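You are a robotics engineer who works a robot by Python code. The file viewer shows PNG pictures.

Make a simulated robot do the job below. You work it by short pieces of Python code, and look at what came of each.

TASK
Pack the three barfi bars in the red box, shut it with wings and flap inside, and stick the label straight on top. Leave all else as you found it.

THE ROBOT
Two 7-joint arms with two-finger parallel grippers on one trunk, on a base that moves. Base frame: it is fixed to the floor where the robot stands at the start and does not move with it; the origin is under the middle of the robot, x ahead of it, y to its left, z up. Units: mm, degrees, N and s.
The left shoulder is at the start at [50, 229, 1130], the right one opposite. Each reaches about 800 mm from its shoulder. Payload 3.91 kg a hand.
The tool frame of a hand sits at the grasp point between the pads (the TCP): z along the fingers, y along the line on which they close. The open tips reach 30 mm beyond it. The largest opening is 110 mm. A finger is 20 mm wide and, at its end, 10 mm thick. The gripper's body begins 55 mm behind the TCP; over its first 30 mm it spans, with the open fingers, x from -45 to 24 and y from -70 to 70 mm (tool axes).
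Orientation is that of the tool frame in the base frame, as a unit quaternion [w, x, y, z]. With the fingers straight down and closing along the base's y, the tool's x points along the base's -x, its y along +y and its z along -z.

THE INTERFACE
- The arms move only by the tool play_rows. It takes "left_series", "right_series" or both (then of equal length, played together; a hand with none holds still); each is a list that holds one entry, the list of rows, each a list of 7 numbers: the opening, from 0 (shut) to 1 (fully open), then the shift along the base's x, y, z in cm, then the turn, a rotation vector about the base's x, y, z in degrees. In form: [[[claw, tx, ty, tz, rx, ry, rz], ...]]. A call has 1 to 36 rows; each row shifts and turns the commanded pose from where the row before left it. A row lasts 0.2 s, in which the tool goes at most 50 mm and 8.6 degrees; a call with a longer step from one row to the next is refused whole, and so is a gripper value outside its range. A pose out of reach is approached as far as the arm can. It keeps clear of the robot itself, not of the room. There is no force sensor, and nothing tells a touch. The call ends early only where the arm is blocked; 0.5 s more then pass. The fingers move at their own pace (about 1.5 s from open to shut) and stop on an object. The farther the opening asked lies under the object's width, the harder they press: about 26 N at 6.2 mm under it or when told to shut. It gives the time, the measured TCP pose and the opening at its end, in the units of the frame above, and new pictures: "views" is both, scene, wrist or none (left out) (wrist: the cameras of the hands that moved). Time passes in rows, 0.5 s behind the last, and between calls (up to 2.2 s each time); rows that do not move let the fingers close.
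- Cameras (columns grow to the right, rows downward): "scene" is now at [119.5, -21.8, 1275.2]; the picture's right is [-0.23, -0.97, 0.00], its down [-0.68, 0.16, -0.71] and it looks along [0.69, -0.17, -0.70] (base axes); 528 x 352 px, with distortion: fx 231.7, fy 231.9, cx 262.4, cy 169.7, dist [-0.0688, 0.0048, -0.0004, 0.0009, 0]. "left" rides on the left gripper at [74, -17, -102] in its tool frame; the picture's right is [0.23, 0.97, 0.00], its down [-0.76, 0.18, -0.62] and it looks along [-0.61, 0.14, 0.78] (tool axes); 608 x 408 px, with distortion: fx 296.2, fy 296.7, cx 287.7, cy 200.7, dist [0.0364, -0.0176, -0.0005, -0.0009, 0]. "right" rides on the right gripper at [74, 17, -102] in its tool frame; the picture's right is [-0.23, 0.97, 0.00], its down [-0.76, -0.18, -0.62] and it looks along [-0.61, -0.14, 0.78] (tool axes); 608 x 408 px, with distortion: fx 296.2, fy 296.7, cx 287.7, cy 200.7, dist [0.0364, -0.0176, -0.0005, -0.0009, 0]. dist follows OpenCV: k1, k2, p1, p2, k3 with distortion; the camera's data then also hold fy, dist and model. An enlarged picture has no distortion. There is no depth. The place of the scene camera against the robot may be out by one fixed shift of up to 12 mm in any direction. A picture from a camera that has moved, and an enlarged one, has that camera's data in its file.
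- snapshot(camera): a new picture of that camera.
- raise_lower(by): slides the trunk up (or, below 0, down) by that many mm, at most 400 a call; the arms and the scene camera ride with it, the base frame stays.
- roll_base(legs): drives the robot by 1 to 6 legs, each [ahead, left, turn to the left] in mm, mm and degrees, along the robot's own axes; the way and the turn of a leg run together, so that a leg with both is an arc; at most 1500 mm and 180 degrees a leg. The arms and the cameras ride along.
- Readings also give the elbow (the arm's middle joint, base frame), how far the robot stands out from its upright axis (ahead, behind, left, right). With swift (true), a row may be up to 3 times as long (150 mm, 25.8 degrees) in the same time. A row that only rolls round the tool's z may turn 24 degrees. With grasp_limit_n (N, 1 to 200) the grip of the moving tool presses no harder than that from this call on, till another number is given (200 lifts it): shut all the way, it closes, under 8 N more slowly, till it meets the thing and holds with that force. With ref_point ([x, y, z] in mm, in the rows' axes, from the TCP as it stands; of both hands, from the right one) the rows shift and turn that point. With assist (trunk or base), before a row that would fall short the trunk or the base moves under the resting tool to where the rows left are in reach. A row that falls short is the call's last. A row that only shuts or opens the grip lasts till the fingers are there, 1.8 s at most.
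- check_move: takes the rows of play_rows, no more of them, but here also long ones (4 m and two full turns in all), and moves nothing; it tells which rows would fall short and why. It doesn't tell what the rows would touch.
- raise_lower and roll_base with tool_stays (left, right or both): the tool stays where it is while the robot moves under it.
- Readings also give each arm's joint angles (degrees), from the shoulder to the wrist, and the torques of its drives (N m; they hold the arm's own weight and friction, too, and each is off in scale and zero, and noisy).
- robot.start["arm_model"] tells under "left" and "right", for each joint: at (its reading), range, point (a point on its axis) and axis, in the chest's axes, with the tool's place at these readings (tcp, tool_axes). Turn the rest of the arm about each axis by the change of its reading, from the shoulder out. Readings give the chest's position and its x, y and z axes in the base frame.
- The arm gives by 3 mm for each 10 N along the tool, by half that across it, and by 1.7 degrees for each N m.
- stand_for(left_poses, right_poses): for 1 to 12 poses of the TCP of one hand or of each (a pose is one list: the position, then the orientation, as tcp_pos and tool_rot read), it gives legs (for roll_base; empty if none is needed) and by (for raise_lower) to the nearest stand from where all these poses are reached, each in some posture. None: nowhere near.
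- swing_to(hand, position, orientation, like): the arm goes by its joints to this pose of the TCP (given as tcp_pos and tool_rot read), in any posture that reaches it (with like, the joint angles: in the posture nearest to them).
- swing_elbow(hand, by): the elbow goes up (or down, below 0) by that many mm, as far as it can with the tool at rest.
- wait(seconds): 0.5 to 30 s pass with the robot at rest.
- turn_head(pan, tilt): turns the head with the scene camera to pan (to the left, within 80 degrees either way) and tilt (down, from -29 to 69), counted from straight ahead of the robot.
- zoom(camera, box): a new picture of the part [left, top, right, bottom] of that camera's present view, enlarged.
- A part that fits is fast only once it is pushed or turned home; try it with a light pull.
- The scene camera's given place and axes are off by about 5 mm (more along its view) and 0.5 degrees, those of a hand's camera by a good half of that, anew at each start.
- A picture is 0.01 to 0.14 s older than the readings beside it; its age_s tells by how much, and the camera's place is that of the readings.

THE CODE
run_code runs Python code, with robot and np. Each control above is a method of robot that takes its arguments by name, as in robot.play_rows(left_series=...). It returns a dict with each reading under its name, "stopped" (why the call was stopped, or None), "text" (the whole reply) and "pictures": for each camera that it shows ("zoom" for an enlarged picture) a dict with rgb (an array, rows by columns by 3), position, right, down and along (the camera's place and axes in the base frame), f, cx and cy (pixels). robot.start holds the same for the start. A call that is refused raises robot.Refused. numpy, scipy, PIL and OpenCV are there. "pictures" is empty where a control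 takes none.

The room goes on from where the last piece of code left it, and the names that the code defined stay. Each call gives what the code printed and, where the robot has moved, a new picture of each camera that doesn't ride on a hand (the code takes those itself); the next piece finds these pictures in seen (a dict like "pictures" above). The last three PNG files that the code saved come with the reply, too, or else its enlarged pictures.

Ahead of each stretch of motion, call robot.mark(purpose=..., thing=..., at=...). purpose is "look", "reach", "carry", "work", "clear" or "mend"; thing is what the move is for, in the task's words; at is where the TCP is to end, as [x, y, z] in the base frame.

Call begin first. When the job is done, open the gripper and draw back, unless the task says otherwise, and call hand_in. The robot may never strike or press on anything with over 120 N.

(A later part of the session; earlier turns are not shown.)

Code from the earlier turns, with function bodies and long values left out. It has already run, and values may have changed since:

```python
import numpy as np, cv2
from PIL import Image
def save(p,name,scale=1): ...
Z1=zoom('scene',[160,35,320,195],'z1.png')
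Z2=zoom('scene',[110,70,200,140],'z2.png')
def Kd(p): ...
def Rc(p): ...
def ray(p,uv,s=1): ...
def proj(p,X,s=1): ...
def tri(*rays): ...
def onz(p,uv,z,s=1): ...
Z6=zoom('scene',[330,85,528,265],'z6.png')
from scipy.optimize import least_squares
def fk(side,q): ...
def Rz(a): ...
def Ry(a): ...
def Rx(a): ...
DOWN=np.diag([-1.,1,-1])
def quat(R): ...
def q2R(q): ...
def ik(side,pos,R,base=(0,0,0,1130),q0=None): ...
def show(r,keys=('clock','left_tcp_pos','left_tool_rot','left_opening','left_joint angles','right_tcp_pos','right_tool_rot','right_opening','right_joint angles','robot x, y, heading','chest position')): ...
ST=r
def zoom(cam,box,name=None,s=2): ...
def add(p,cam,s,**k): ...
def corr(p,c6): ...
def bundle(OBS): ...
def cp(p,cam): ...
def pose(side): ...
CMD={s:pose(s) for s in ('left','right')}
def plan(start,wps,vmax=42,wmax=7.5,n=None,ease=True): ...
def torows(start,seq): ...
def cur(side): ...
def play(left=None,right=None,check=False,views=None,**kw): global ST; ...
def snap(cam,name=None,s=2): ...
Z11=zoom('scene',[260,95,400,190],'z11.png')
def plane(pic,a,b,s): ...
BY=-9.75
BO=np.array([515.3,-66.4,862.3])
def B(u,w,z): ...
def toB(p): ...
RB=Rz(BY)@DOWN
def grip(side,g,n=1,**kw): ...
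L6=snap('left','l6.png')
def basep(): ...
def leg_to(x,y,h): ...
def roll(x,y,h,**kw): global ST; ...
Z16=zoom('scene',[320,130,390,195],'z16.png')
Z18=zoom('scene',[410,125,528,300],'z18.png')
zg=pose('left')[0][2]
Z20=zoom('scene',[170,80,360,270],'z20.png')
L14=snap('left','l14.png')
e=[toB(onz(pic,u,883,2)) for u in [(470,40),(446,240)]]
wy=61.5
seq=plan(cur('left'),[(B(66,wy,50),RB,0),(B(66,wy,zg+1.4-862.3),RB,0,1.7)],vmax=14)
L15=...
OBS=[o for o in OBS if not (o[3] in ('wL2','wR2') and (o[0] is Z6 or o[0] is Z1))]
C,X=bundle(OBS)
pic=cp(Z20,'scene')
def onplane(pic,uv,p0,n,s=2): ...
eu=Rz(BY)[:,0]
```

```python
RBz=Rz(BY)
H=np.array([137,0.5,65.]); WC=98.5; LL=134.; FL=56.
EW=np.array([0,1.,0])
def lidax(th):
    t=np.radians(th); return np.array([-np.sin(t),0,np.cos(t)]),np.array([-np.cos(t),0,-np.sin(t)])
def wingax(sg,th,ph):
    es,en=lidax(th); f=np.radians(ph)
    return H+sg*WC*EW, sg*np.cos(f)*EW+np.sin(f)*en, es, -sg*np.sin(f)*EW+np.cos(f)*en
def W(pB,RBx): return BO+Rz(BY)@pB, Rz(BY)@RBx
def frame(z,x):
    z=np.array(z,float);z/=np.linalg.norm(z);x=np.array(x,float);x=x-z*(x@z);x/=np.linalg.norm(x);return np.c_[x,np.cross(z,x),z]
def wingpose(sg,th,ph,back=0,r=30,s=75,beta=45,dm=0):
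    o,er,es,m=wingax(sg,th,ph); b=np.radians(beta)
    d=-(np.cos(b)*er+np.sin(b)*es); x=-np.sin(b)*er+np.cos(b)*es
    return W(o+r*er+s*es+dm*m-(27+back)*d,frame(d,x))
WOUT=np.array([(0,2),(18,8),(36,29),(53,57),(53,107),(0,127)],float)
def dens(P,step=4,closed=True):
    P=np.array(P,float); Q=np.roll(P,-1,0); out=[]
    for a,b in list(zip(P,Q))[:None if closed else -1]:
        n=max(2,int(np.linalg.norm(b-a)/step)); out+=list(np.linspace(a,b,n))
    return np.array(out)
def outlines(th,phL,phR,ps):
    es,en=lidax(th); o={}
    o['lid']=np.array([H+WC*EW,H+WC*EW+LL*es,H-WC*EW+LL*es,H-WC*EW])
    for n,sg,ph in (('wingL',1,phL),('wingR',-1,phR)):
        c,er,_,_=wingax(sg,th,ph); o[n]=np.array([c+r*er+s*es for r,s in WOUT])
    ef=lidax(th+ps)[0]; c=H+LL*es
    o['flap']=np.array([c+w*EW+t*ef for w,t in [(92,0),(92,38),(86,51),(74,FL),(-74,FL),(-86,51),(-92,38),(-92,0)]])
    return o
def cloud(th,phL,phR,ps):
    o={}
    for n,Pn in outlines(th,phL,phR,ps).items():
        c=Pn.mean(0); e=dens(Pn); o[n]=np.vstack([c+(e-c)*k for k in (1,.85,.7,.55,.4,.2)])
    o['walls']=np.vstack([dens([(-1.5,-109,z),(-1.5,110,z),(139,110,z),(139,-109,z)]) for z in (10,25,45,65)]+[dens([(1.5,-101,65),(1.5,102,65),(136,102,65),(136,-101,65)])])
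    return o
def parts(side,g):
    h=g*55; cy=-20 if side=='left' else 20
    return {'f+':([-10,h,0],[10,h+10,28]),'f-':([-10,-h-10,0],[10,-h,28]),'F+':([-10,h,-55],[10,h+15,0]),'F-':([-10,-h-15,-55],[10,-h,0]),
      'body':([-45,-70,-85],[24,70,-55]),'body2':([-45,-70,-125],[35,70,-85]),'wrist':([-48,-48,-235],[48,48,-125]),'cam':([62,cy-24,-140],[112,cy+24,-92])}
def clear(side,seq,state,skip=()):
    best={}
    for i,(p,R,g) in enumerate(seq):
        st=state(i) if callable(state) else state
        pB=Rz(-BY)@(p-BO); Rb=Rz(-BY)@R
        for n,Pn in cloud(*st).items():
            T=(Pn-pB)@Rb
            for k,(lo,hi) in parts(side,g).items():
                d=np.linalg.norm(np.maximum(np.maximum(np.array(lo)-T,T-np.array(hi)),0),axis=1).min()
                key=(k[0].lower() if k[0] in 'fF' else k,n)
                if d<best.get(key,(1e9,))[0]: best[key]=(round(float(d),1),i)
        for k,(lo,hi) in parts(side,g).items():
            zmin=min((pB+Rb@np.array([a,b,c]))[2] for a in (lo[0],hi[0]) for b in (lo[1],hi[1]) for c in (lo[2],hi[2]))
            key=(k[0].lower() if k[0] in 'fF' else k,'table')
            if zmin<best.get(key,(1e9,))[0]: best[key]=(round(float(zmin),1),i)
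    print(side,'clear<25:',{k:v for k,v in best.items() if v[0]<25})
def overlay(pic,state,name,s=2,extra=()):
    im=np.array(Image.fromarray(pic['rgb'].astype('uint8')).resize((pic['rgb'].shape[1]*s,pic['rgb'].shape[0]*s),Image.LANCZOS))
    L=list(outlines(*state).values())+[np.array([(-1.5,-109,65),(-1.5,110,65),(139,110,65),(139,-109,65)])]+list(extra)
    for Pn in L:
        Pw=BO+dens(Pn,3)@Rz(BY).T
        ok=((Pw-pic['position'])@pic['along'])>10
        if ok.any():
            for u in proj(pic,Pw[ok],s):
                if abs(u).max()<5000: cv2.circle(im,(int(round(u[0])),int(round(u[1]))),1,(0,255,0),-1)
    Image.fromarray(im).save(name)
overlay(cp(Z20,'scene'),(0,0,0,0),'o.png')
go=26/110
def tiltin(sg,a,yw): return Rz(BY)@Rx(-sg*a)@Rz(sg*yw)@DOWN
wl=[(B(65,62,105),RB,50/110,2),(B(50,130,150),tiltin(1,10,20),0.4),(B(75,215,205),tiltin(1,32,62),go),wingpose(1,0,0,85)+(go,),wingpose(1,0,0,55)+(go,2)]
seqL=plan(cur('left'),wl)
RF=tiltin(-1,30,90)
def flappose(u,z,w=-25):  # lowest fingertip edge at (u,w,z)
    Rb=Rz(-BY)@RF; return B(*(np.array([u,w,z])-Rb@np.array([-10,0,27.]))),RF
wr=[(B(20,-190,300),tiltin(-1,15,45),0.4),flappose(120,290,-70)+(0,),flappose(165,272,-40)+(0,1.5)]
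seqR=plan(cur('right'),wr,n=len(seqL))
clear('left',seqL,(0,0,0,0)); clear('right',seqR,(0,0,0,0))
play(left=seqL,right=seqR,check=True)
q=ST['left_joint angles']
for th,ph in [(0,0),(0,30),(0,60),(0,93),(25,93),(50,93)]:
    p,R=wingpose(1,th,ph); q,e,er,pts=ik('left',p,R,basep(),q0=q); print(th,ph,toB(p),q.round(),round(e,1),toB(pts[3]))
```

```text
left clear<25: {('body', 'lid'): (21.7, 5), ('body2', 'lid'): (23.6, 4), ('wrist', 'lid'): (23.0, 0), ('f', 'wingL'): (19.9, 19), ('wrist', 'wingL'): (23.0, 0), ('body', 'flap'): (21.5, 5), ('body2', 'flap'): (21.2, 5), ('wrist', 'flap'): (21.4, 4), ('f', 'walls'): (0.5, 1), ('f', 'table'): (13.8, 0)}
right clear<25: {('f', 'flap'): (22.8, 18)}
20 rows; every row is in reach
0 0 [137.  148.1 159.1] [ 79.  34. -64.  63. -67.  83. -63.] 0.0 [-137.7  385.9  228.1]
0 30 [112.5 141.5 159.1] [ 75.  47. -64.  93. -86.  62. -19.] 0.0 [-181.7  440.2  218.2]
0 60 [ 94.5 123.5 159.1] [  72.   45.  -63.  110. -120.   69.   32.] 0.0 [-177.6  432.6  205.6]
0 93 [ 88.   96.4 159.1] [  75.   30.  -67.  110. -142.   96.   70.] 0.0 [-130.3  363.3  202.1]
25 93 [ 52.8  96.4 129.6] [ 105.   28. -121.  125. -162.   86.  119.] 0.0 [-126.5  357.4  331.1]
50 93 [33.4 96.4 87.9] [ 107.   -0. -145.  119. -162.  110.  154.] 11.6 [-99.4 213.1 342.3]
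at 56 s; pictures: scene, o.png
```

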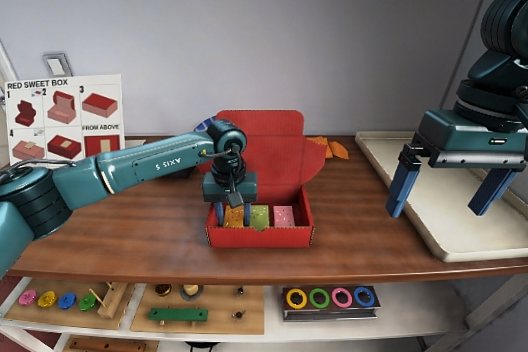

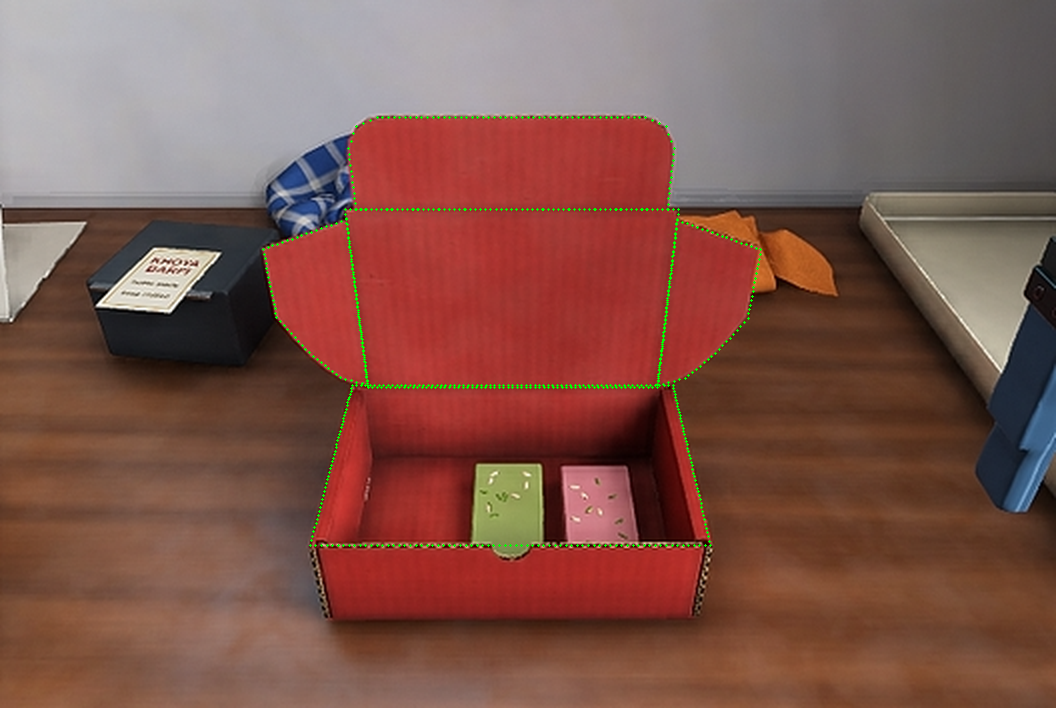

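```python
def chk(L=None,R=None):
    a={}
    if L: a['left_series']=[torows(cur('left'),L)]
    if R: a['right_series']=[torows(cur('right'),R)]
    t=robot.check_move(**a)['text']; print(t); return t
for beta,r_,s_ in [(45,30,75),(55,34,72),(60,38,70)]:
    sts=[(0,0),(0,20),(0,40),(0,60),(0,80),(0,93),(10,93),(20,93),(30,93),(40,93),(45,93),(50,93),(55,93)]
    L=[w[:3] for w in wl[:3]]+[wingpose(1,th,ph,r=r_,s=s_,beta=beta)+(0,) for th,ph in sts]
    R=[wr[0][:3],wr[1][:3],wr[2][:3]]+[wingpose(-1,th,ph,r=r_,s=s_,beta=beta)+(0,) for th,ph in sts]
    print(beta); chk(L,R); chk(L,None)
```

```text
45
left hand would fall short: row 13, 14, 15, 16 (row 13: joint 3, 5 at its end (1 is at the shoulder); short by 5.0 mm and 3.0 degrees; another posture of the arm reaches the last pose; with assist the robot looks for a place from which the rows are in reach)
right hand would fall short: row 14, 15, 16 (row 14: joint 3, 5 at its end (1 is at the shoulder); short by 11.0 mm and 5.0 degrees; another posture of the arm reaches the last pose; with assist the robot looks for a place from which the rows are in reach)
left hand would fall short: row 13, 14, 15, 16 (row 13: joint 3, 5 at its end (1 is at the shoulder); short by 5.0 mm and 3.0 degrees; another posture of the arm reaches the last pose; with assist the robot looks for a place from which the rows are in reach)
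55
left hand would fall short: row 15, 16 (row 15: joint 3, 5 at its end (1 is at the shoulder); short by 10.0 mm and 5.0 degrees; another posture of the arm reaches the last pose; with assist the robot looks for a place from which the rows are in reach)
right hand would fall short: row 15, 16 (row 15: joint 3, 5 at its end (1 is at the shoulder); short by 6.0 mm and 3.0 degrees; another posture of the arm reaches the last pose; with assist the robot looks for a place from which the rows are in reach)
left hand would fall short: row 15, 16 (row 15: joint 3, 5 at its end (1 is at the shoulder); short by 10.0 mm and 5.0 degrees; another posture of the arm reaches the last pose; with assist the robot looks for a place from which the rows are in reach)
60
left hand would fall short: row 15, 16 (row 15: joint 3, 5 at its end (1 is at the shoulder); short by 3.0 mm and 1.0 degrees; another posture of the arm reaches the last pose; with assist the robot looks for a place from which the rows are in reach)
right hand would fall short: row 16 (row 16: joint 3, 5 at its end (1 is at the shoulder); short by 9.0 mm and 5.0 degrees; another posture of the arm reaches the last pose; with assist the robot looks for a place from which the rows are in reach)
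left hand would fall short: row 15, 16 (row 15: joint 3, 5 at its end (1 is at the shoulder); short by 3.0 mm and 1.0 degrees; another posture of the arm reaches the last pose; with assist the robot looks for a place from which the rows are in reach)
at 56 s; pictures: scene
```

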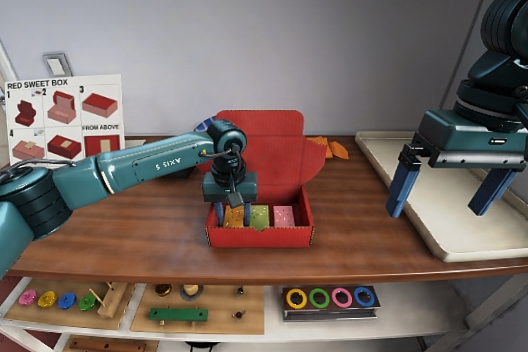

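```python
WP=dict(r=34,s=72,beta=55)
wl=[(B(66,61,105),RB,50/110,2),(B(50,130,155),tiltin(1,10,20),0.4),(B(75,205,215),tiltin(1,26,62),go),wingpose(1,0,0,90,**WP)+(go,),wingpose(1,0,0,58,**WP)+(go,2)]
seqL=plan(cur('left'),wl)
seqR=plan(cur('right'),wr,n=len(seqL))
clear('left',seqL,(0,0,0,0))
robot.mark(purpose="reach", thing="left wing and flap of the red box", at=wingpose(1,0,0,0,**WP)[0].round().tolist())
r=play(left=seqL,right=seqR)
L16=snap('left'); R16=snap('right'); Z21=zoom('scene',[170,60,360,270])
overlay(cp(L16,'left'),(0,0,0,0),'l16.png'); overlay(cp(R16,'right'),(0,0,0,0),'r16.png'); overlay(cp(Z21,'scene'),(0,0,0,0),'z21.png')
```

```text
left clear<25: {('body', 'lid'): (21.3, 5), ('body2', 'lid'): (23.6, 4), ('wrist', 'lid'): (23.0, 1), ('f', 'wingL'): (21.7, 18), ('wrist', 'wingL'): (23.0, 1), ('body', 'flap'): (20.8, 6), ('body2', 'flap'): (20.9, 5), ('wrist', 'flap'): (20.4, 4), ('f', 'walls'): (0.6, 0), ('f', 'table'): (13.8, 0)}
left pos [ 681.4   91.3 1067.5] err [ 0.3  1.8 -1.4] roterr [-0.  -0.  -0.1] open 25.7 q [87.4, 34.4, -65.1, 60.0, -72.2, 93.2, -60.8]
right pos [ 670.5 -138.  1163.4] err [0.2 0.5 0.7] roterr [0.5 0.2 0.2] open 0.1 q [107.9, 2.5, -85.3, 23.1, -59.6, 96.0, -62.5]
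clock 60.7 chest [70.5, 8.2, 1132.7]
at 61 s; pictures: scene, l16.png, r16.png, z21.png
```

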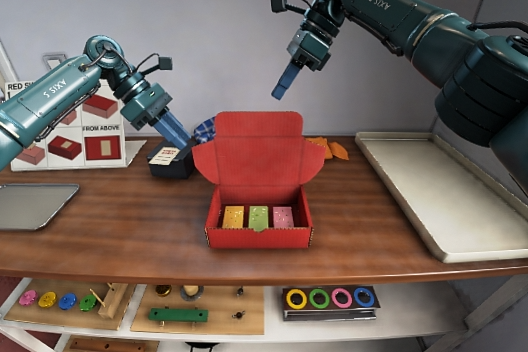

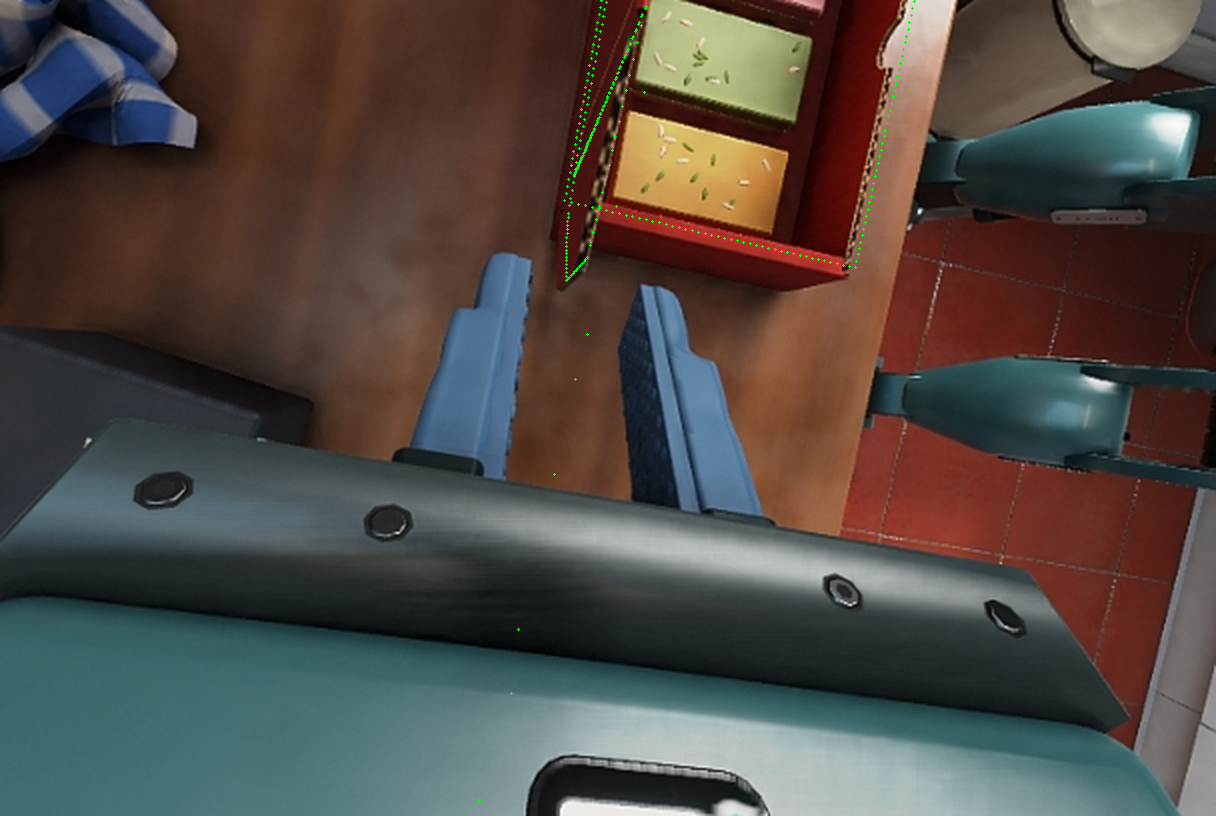

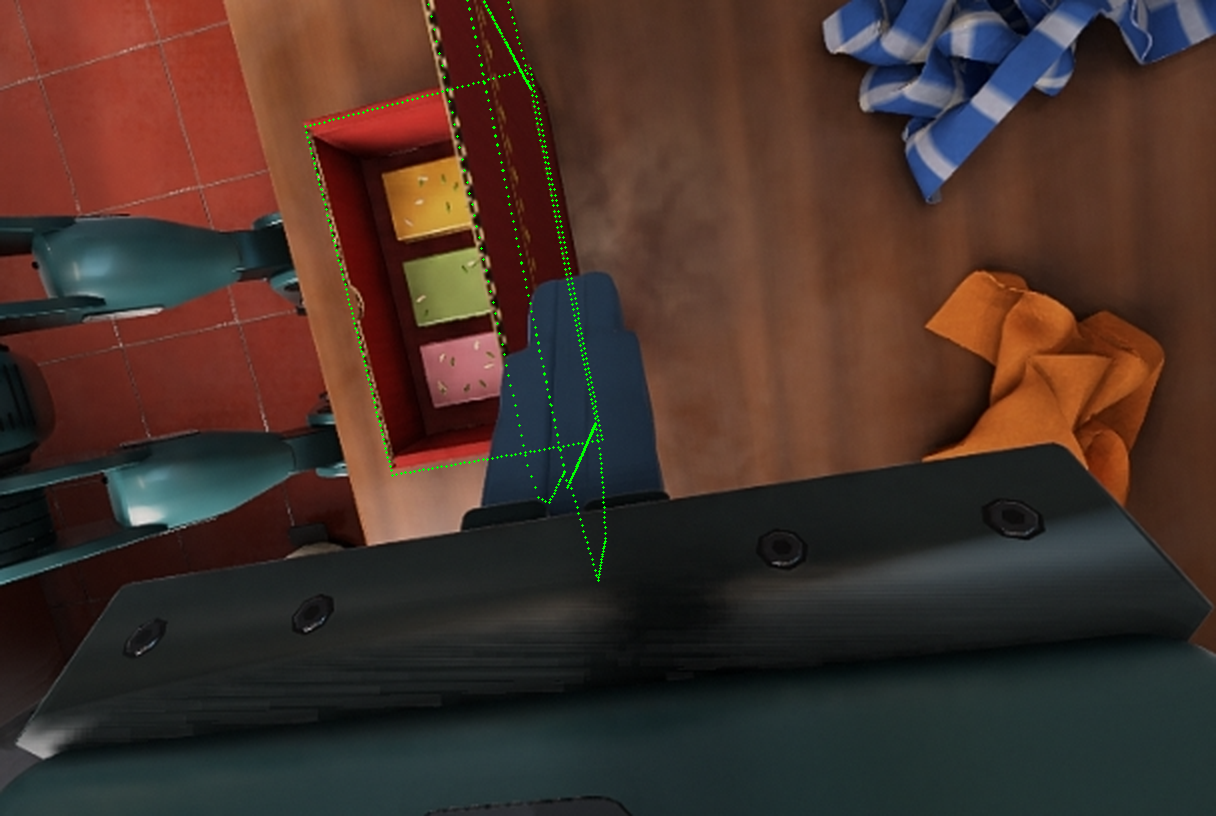

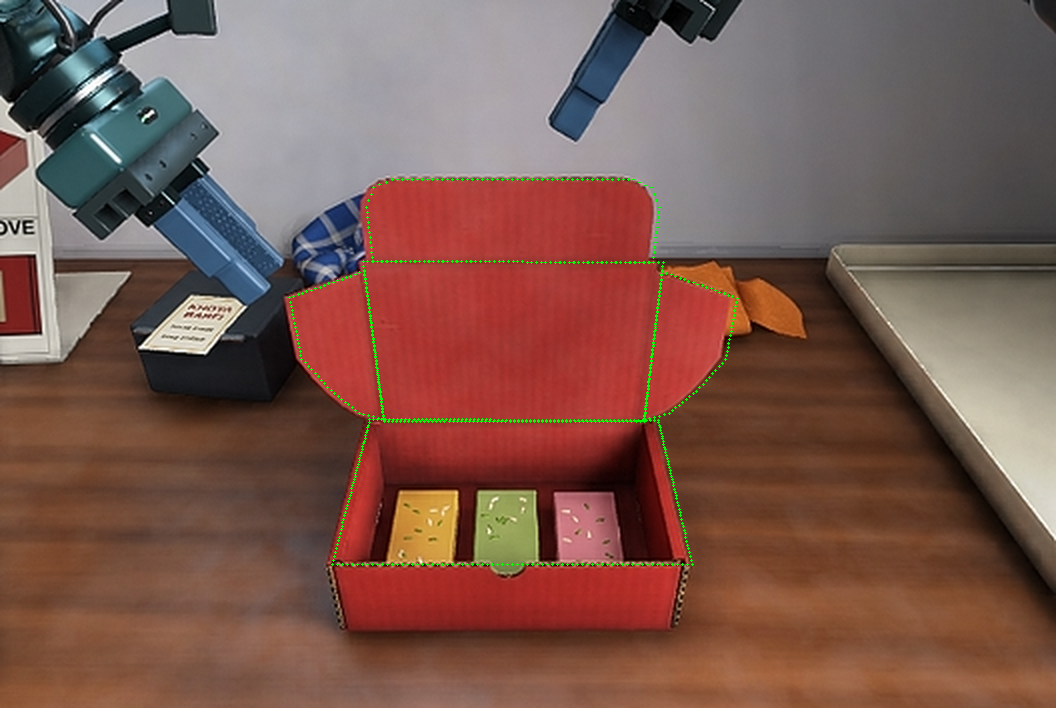

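```python
BO=BO+Rz(BY)@np.array([0,1.0,0])
seqL=plan(cur('left'),[wingpose(1,0,0,25,**WP)+(22/110,),wingpose(1,0,0,0,**WP)+(14/110,)],vmax=14)
seqR=plan(cur('right'),[flappose(158,236,-25)+(0,)],n=len(seqL))
clear('right',seqR,(0,0,0,0))
r=play(left=seqL,right=seqR)
L17=snap('left'); overlay(cp(L17,'left'),(0,0,0,0),'l17.png')
r=grip('left',0,grasp_limit_n=10)
L18=snap('left','l18.png'); Z22=zoom('scene',[170,60,360,270]); overlay(cp(Z22,'scene'),(0,0,0,0),'z22.png')
```

```text
right clear<25: {('f', 'flap'): (7.7, 5)}
left pos [ 675.2   60.6 1021.1] err [-0.4  2.9 -0.3] roterr [ 0.1 -0.   0. ] open 15.4 q [82.5, 33.1, -66.3, 63.9, -74.2, 86.9, -59.1]
right pos [ 665.4 -120.9 1127.6] err [-0.7  0.7  0.9] roterr [0.2 0.1 0.4] open 0.1 q [104.3, 7.3, -85.6, 36.5, -60.4, 89.0, -56.8]
clock 62.3 chest [70.5, 8.4, 1132.7]
left pos [ 675.4   60.4 1021.1] err [-0.2  2.7 -0.3] roterr [ 0.1 -0.   0. ] open 2.4 q [82.5, 33.1, -66.3, 63.9, -74.2, 86.8, -59.1]
clock 63.2 chest [70.6, 8.3, 1132.7]
at 63 s; pictures: scene, l17.png, l18.png, z22.png
```

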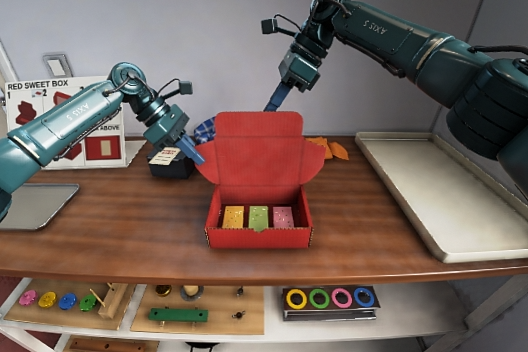

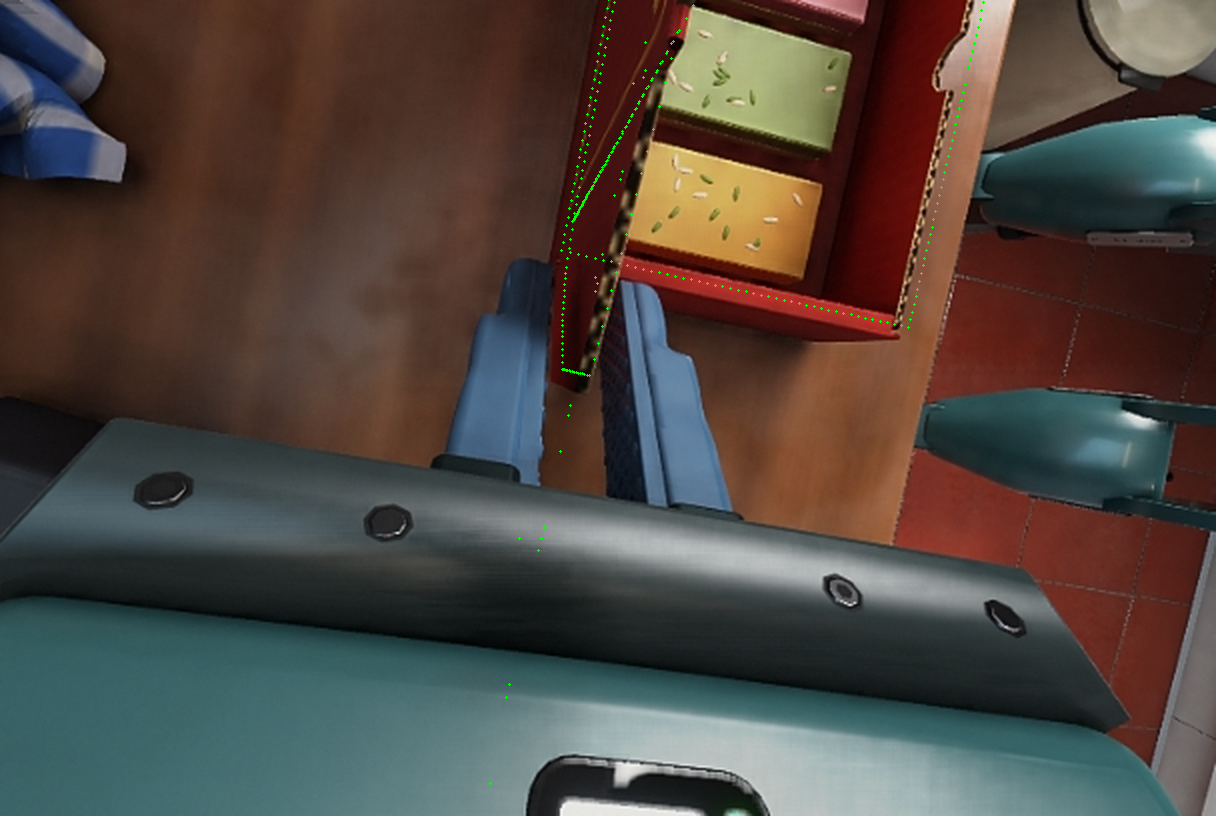

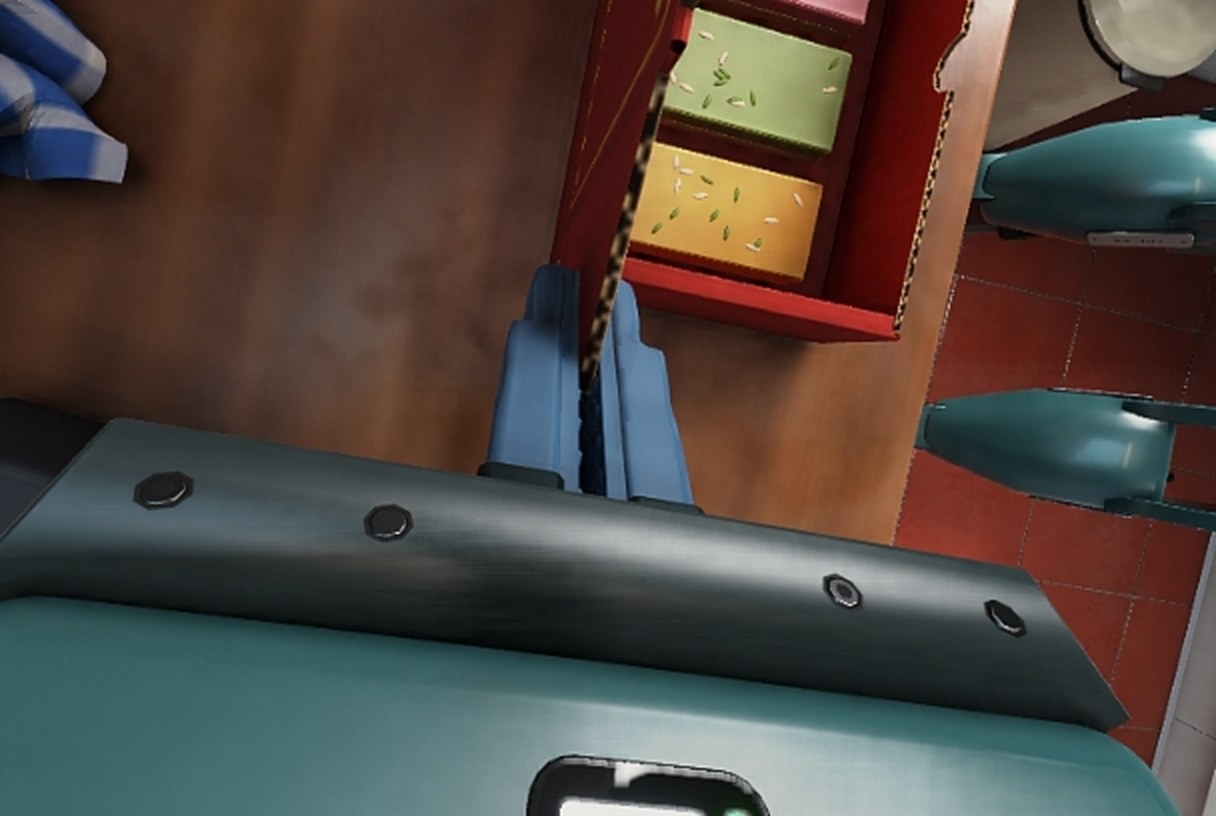

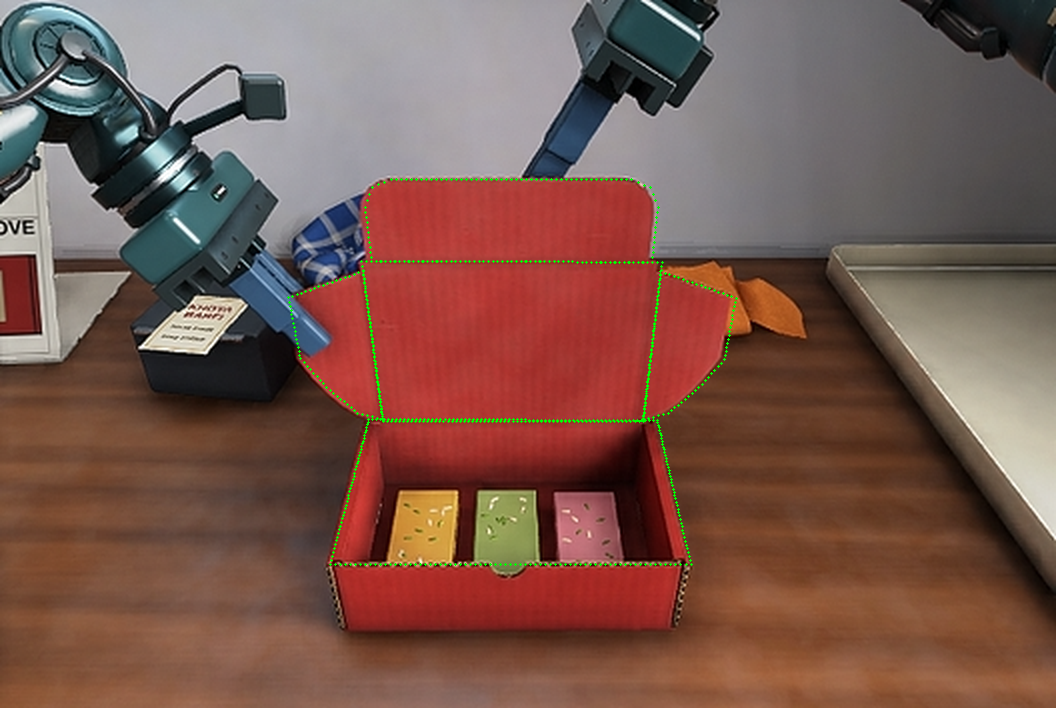

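```python
def farc(ps,rad=43):
    a=np.radians(ps); u=137-rad*np.sin(a)+1.5*np.cos(a); z=199+rad*np.cos(a)+1.5*np.sin(a)
    off=np.interp(ps,[0,70,110,180],[10,10,-10,-10])
    return flappose(u+off,z,-25)+(0,)
robot.mark(purpose="work", thing="flap of the red box", at=farc(110)[0].round().tolist())
seqR=plan(cur('right'),[farc(p) for p in (5,25,45,70)],vmax=9)
r=play(right=seqR)
R19=snap('right'); overlay(cp(R19,'right'),(0,0,0,70),'r19.png')
L19=snap('left'); overlay(cp(L19,'left'),(0,0,0,70),'l19.png')
Z23=zoom('scene',[170,60,360,270]); overlay(cp(Z23,'scene'),(0,0,0,70),'z23.png')
```

```text
right pos [ 616.4 -113.9 1109.1] err [ 0.4 -0.9  3.3] roterr [ 0.5 -0.4  0.2] open 0.1 q [103.0, 20.0, -85.6, 64.3, -61.6, 80.8, -43.9]
clock 65.6 chest [70.3, 8.3, 1132.7]
at 66 s; pictures: scene, r19.png, l19.png, z23.png
```

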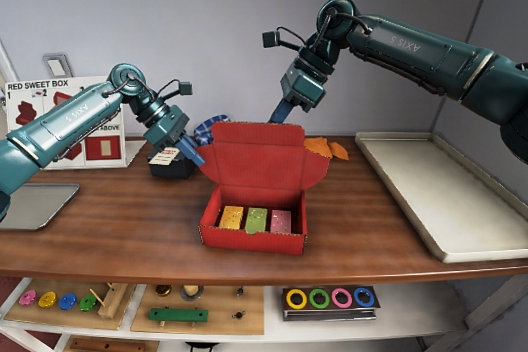

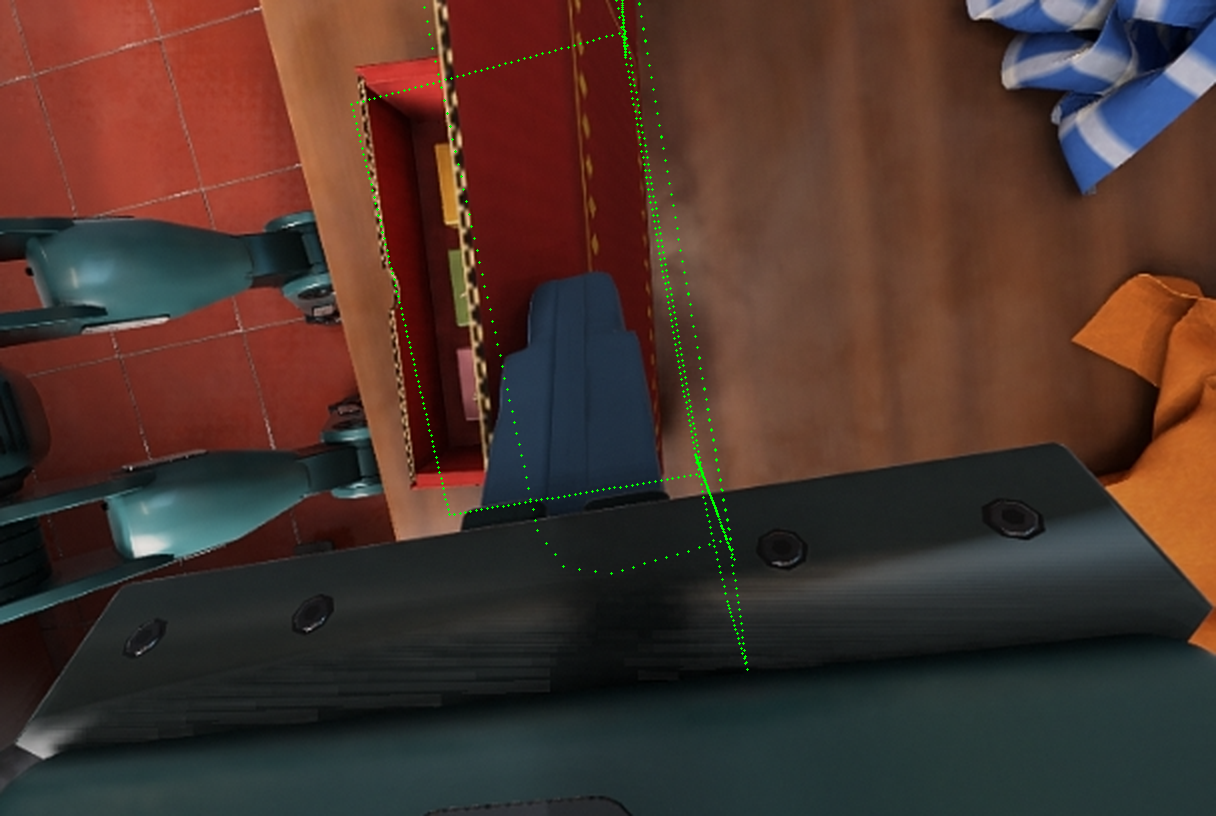

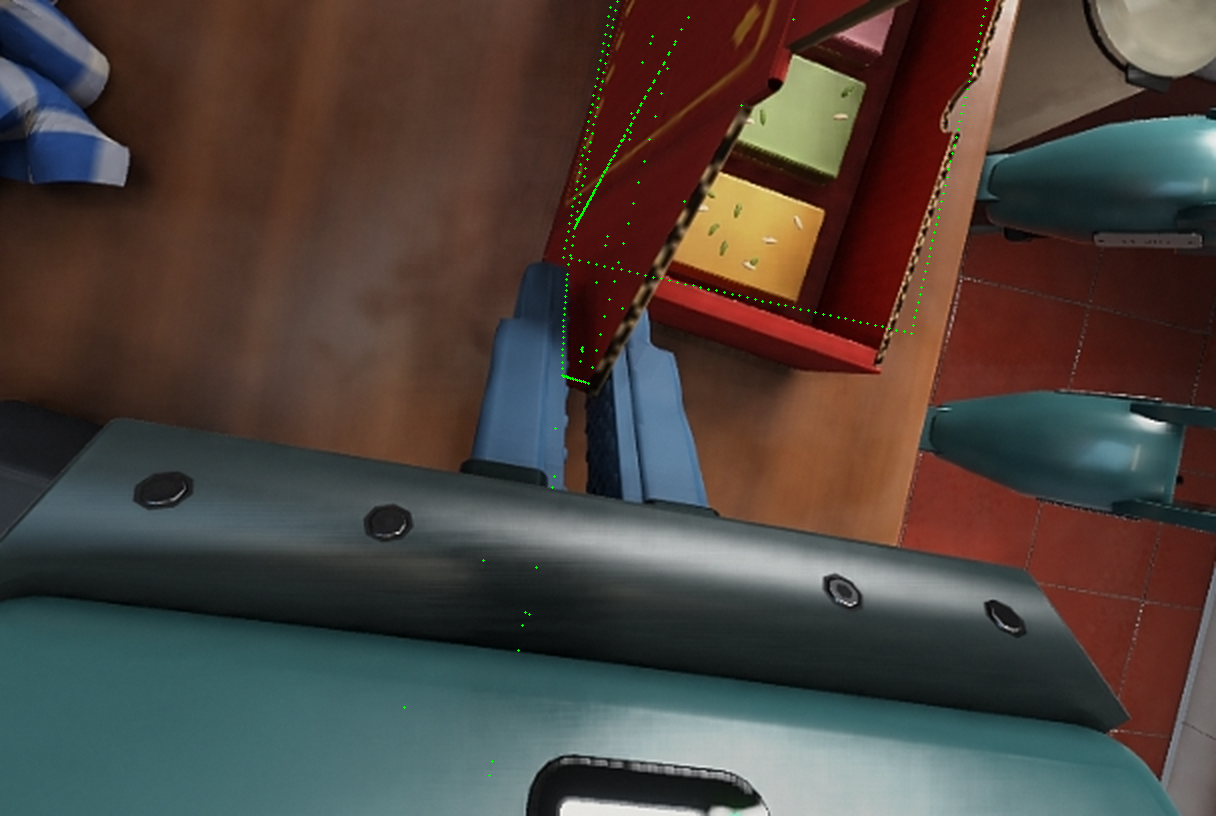

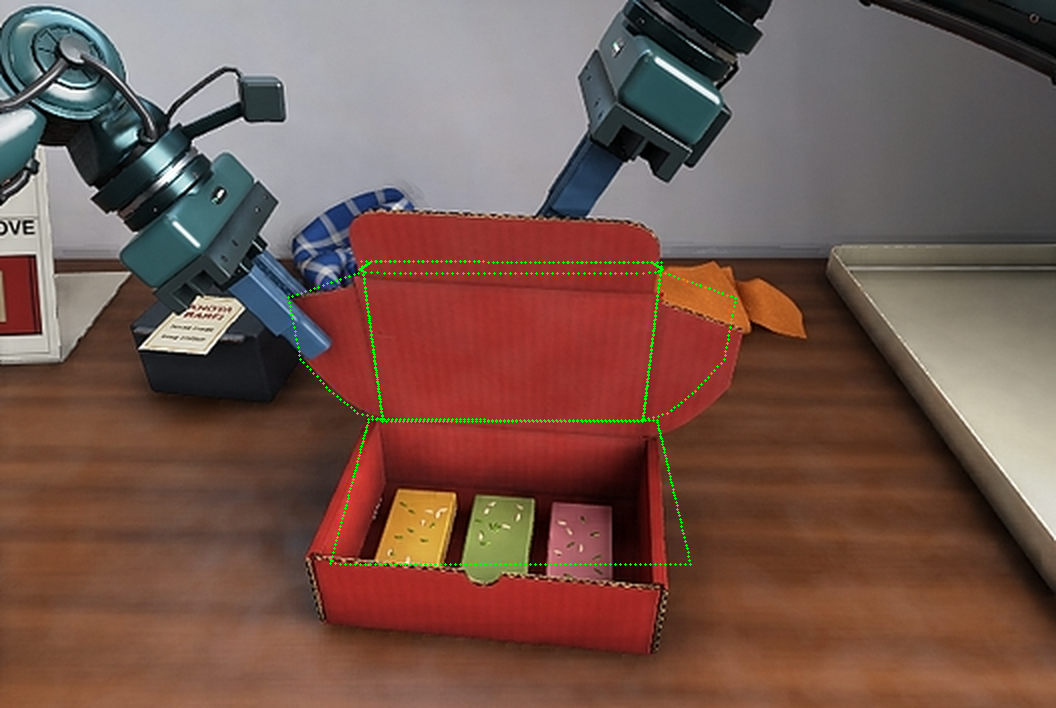

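```python
STATE=dict(x=BO[0],y=BO[1],yaw=BY,th=0,phL=0,phR=0,ps=0)
BO0=BO.copy(); BY0=BY
def feats(S):
    o=outlines(S['th'],S['phL'],S['phR'],S['ps']); F={}
    F.update(FTL=[(-1.5,109,65)],FTR=[(-1.5,-109,65)],FBL=[(-1.5,109,1)],FBR=[(-1.5,-109,1)],BTL=[(139,109,63)],BTR=[(139,-109,63)],BBL=[(139,109,1)],BBR=[(139,-109,1)])
    F['front']=[(0,109,65),(0,-109,65)]; F['frontbot']=[(-1.5,109,1),(-1.5,-109,1)]
    F['sideL']=[(-1.5,109.5,65),(139,109.5,65)]; F['sideR']=[(-1.5,-109,65),(139,-109,65)]
    F['lidTL']=[o['lid'][1]];F['lidTR']=[o['lid'][2]];F['fcrease']=o['lid'][1:3]; F['creaseL']=o['lid'][0:2];F['creaseR']=o['lid'][2:4]
    for s in 'LR':
        w=o['wing'+s]; F['wing'+s]=[w[4]]; F['w%s2'%s]=[w[3]]; F['w%stop'%s]=w[4:6]; F['w%sedge'%s]=w
    F['ftop']=o['flap'][3:5]; F['fedge']=o['flap']
    R=Rz(S['yaw']); O_=np.array([S['x'],S['y'],BO0[2]])
    return {k:O_+np.array(v,float)@R.T for k,v in F.items()}
def fit(obs,free=('x','y','yaw','th','phL','phR','ps'),apply=True,**init):
    global BO,BY,RB
    S0=dict(STATE);S0.update(init)
    def f(v,det=False):
        S=dict(S0);S.update(zip(free,v));F=feats(S);res=[];dd=[]
        for pic,n,uv in obs:
            Pn=F[n]
            if len(Pn)==1: e=list(proj(pic,Pn,2)[0]-uv)
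            else:
                D=dens(Pn,1.0,False); D=D[((D-pic['position'])@pic['along'])>15]
                d_=D-pic['position']; D=D[(d_@pic['along'])/np.linalg.norm(d_,axis=1)>0.55]
                q=proj(pic,D,2); a=q[:-1];b=q[1:]-a; t=np.clip(((uv-a)*b).sum(1)/((b*b).sum(1)+1e-9),0,1); r_=a+t[:,None]*b-uv; i=np.argmin((r_*r_).sum(1)); e=list(r_[i])
            dist=np.linalg.norm(Pn.mean(0)-pic['position']); k=dist/pic['f']/2
            res+=[x*k for x in e]; dd.append((n,round(float(np.hypot(*e)*k),1)))
        if det: return dd
        return np.r_[res,[(a-S0[k])*0.01 for a,k in zip(v,free)]]
    s=least_squares(f,[S0[k] for k in free],loss='soft_l1',f_scale=2,diff_step=None,x_scale=1.0)
    S=dict(S0);S.update(zip(free,s.x)); print({k:round(float(v),1) for k,v in S.items()}); print(f(s.x,True))
    if apply:
        STATE.update(S); BO=np.array([S['x'],S['y'],BO0[2]]); BY=S['yaw']; RB=Rz(BY)@DOWN
    return S
def st(): return (STATE['th'],STATE['phL'],STATE['phR'],STATE['ps'])
def ob(pic,cam,*items): 
    c=cp(pic,cam); return [(c,n,np.array(u,float)) for n,u in items]
obs=ob(Z23,'scene',('FTL',(306,555)),('FTR',(668,586)),('FBL',(322,621)),('FBR',(658,655)),('BTR',(662,438)),('BTL',(368,421)),('lidTL',(357,270)),('lidTR',(662,292)),('wingR',(745,327)),('wR2',(730,388)),('ftop',(385,211)),('ftop',(630,220)))
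obs+=ob(L19,'left',('FTL',(882,373)),('wingL',(597,390)),('lidTL',(776,87)))
obs+=ob(R19,'right',('FTL',(357,67)),('FTR',(412,488)),('ftop',(445,20)),('ftop',(488,440)),('fcrease',(575,20)),('fcrease',(592,250)))
S=fit(obs,th=7,ps=25)
overlay(cp(Z23,'scene'),st(),'z23.png')
print(ST['text'])
```

```text
{'x': 512.7, 'y': -47.6, 'yaw': -16.4, 'th': 7.8, 'phL': -1.6, 'phR': 0.7, 'ps': 13.4}
[('FTL', 0.9), ('FTR', 2.1), ('FBL', 0.5), ('FBR', 2.5), ('BTR', 3.2), ('BTL', 4.1), ('lidTL', 2.7), ('lidTR', 1.6), ('wingR', 2.2), ('wR2', 1.2), ('ftop', 0.0), ('ftop', 1.6), ('FTL', 3.0), ('wingL', 0.7), ('lidTL', 3.9), ('FTL', 0.8), ('FTR', 0.9), ('ftop', 0.4), ('ftop', 0.8), ('fcrease', 0.9), ('fcrease', 0.7)]
clock: 65.6
left_tcp_pos: [674.9, 60.9, 1019.9]
left_tool_rot: [-0.227, -0.614, 0.729, -0.199]
left_opening: 7.4
left_joint angles: [82.2, 33.5, -66.2, 64.6, -74.3, 86.2, -59.2]
left_joint torques: [15.27, 1.6, 5.41, 0.55, 0.39, -0.59, 0.3]
left_elbow: [448.6, 335.1, 1101.2]
right_tcp_pos: [616.4, -113.9, 1109.1]
right_tool_rot: [-0.168, 0.736, 0.623, 0.203]
right_opening: 0.1
right_joint angles: [103.0, 20.0, -85.6, 64.3, -61.6, 80.8, -43.9]
right_joint torques: [7.27, 0.53, 2.22, 1.07, 0.45, 1.03, -0.15]
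right_elbow: [348.1, -361.6, 1201.3]
right joints allow a turn about the tool's z of: [240.0, -130.0]
trunk travel left (down, up): [-351.0, 152.0]
robot x, y, heading: [69.9, 7.9, -9.9]
stands out: [641.0, 295.0, 455.0, 382.0]
chest position: [70.3, 8.3, 1132.7]
chest axes: [[0.9851, -0.1721, 0.0003], [0.1721, 0.9851, 0.0001], [-0.0003, 0.0, 1.0]]
head pan, tilt: [0.0, 35.0]
at 66 s; pictures: z23.png
```

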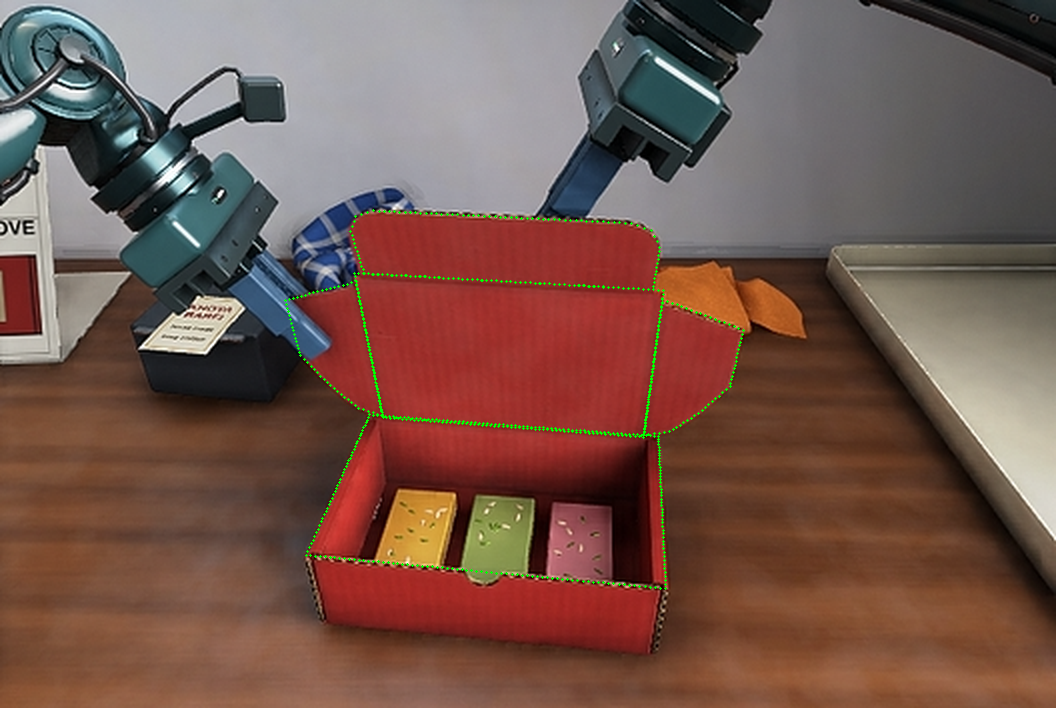

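```python
def flapfork(th,ps,back=0,t=22,w=-62,gam=50,dm=0):
    es,en=lidax(th); ef,m=lidax(th+ps); g=np.radians(gam)
    d=-np.cos(g)*ef+np.sin(g)*EW; x=np.sin(g)*ef+np.cos(g)*EW
    return W(H+LL*es+t*ef+w*EW+dm*m-(27+back)*d,frame(d,x))
sv=(BO.copy(),BY); BO=BO0.copy(); BY=-12
for gam in (35,50,60):
    R=[flapfork(0,0,55,gam=gam)+(0.2,)]+[flapfork(0,p,gam=gam)+(0.03,) for p in range(0,131,10)]
    print(gam); clear('right',R[1:],lambda i:(0,0,0,10*i)); chk(None,R)
BO,BY=sv
```

```text
35
right clear<25: {('f', 'lid'): (4.6, 13), ('f', 'wingR'): (22.7, 13), ('body', 'wingR'): (5.4, 13), ('f', 'flap'): (1.6, 0), ('body', 'walls'): (0.2, 13), ('body2', 'walls'): (0.0, 12), ('wrist', 'walls'): (0.9, 13), ('cam', 'walls'): (9.6, 13), ('wrist', 'table'): (-7.6, 13)}
every row is in reach
50
right clear<25: {('f', 'lid'): (4.0, 13), ('f', 'wingR'): (16.5, 13), ('body', 'wingR'): (0.0, 13), ('f', 'flap'): (1.6, 0), ('body', 'walls'): (18.0, 13), ('body2', 'walls'): (16.0, 13), ('cam', 'walls'): (9.6, 13), ('wrist', 'table'): (16.2, 13)}
every row is in reach
60
right clear<25: {('f', 'lid'): (3.7, 13), ('f', 'wingR'): (12.3, 13), ('body', 'wingR'): (0.0, 12), ('body2', 'wingR'): (20.7, 13), ('f', 'flap'): (1.6, 0), ('cam', 'walls'): (15.1, 13)}
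right hand would fall short: row 14, 15 (row 14: joint 7 at its end (1 is at the shoulder); short by 2.0 mm and 3.0 degrees; another posture of the arm reaches the last pose; with assist the robot looks for a place from which the rows are in reach)
at 66 s; pictures: scene
```

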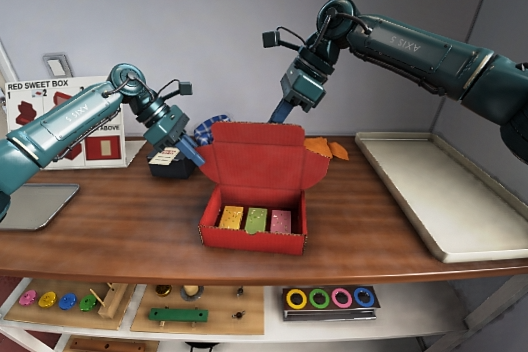

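```python
robot.mark(purpose="mend", thing="flap of the red box", at=flapfork(4,10,65)[0].round().tolist())
p0,R0_=CMD['right']
seqR=plan(cur('right'),[(p0+Rz(BY)@np.array([22,-10,40]),R0_,0.05,2),flapfork(0,5,68)+(30/110,2)])
seqL=[(CMD['left'][0],CMD['left'][1],0)]*len(seqR)
clear('right',seqR[3:],st())
r=play(left=seqL,right=seqR,grasp_limit_n=200)
def look(tag,box=[170,60,360,270],state=None):
    global Lp,Rp,Zp
    Lp=snap('left');Rp=snap('right');Zp=zoom('scene',box)
    draw(state)
def draw(state=None):
    state=state or st()
    overlay(cp(Lp,'left'),state,'l.png');overlay(cp(Rp,'right'),state,'r.png');overlay(cp(Zp,'scene'),state,'z.png')
look('a')
```

```text
right clear<25: {('f', 'flap'): (22.2, 3)}
left pos [ 674.9   60.6 1019.9] err [-0.7  2.9 -1.5] roterr [ 0.  -0.1 -0.1] open 2.2 q [82.9, 32.9, -66.3, 63.5, -74.1, 87.3, -59.2]
right pos [ 600.8 -212.5 1144.6] err [1.5 0.5 0.6] roterr [ 0.1 -0.2 -0.2] open 30.0 q [98.4, 42.0, -78.0, 77.4, -54.0, 70.5, -49.7]
clock 68.0 chest [71.0, 6.7, 1129.8]
at 68 s; pictures: scene, l.png, r.png, z.png
```

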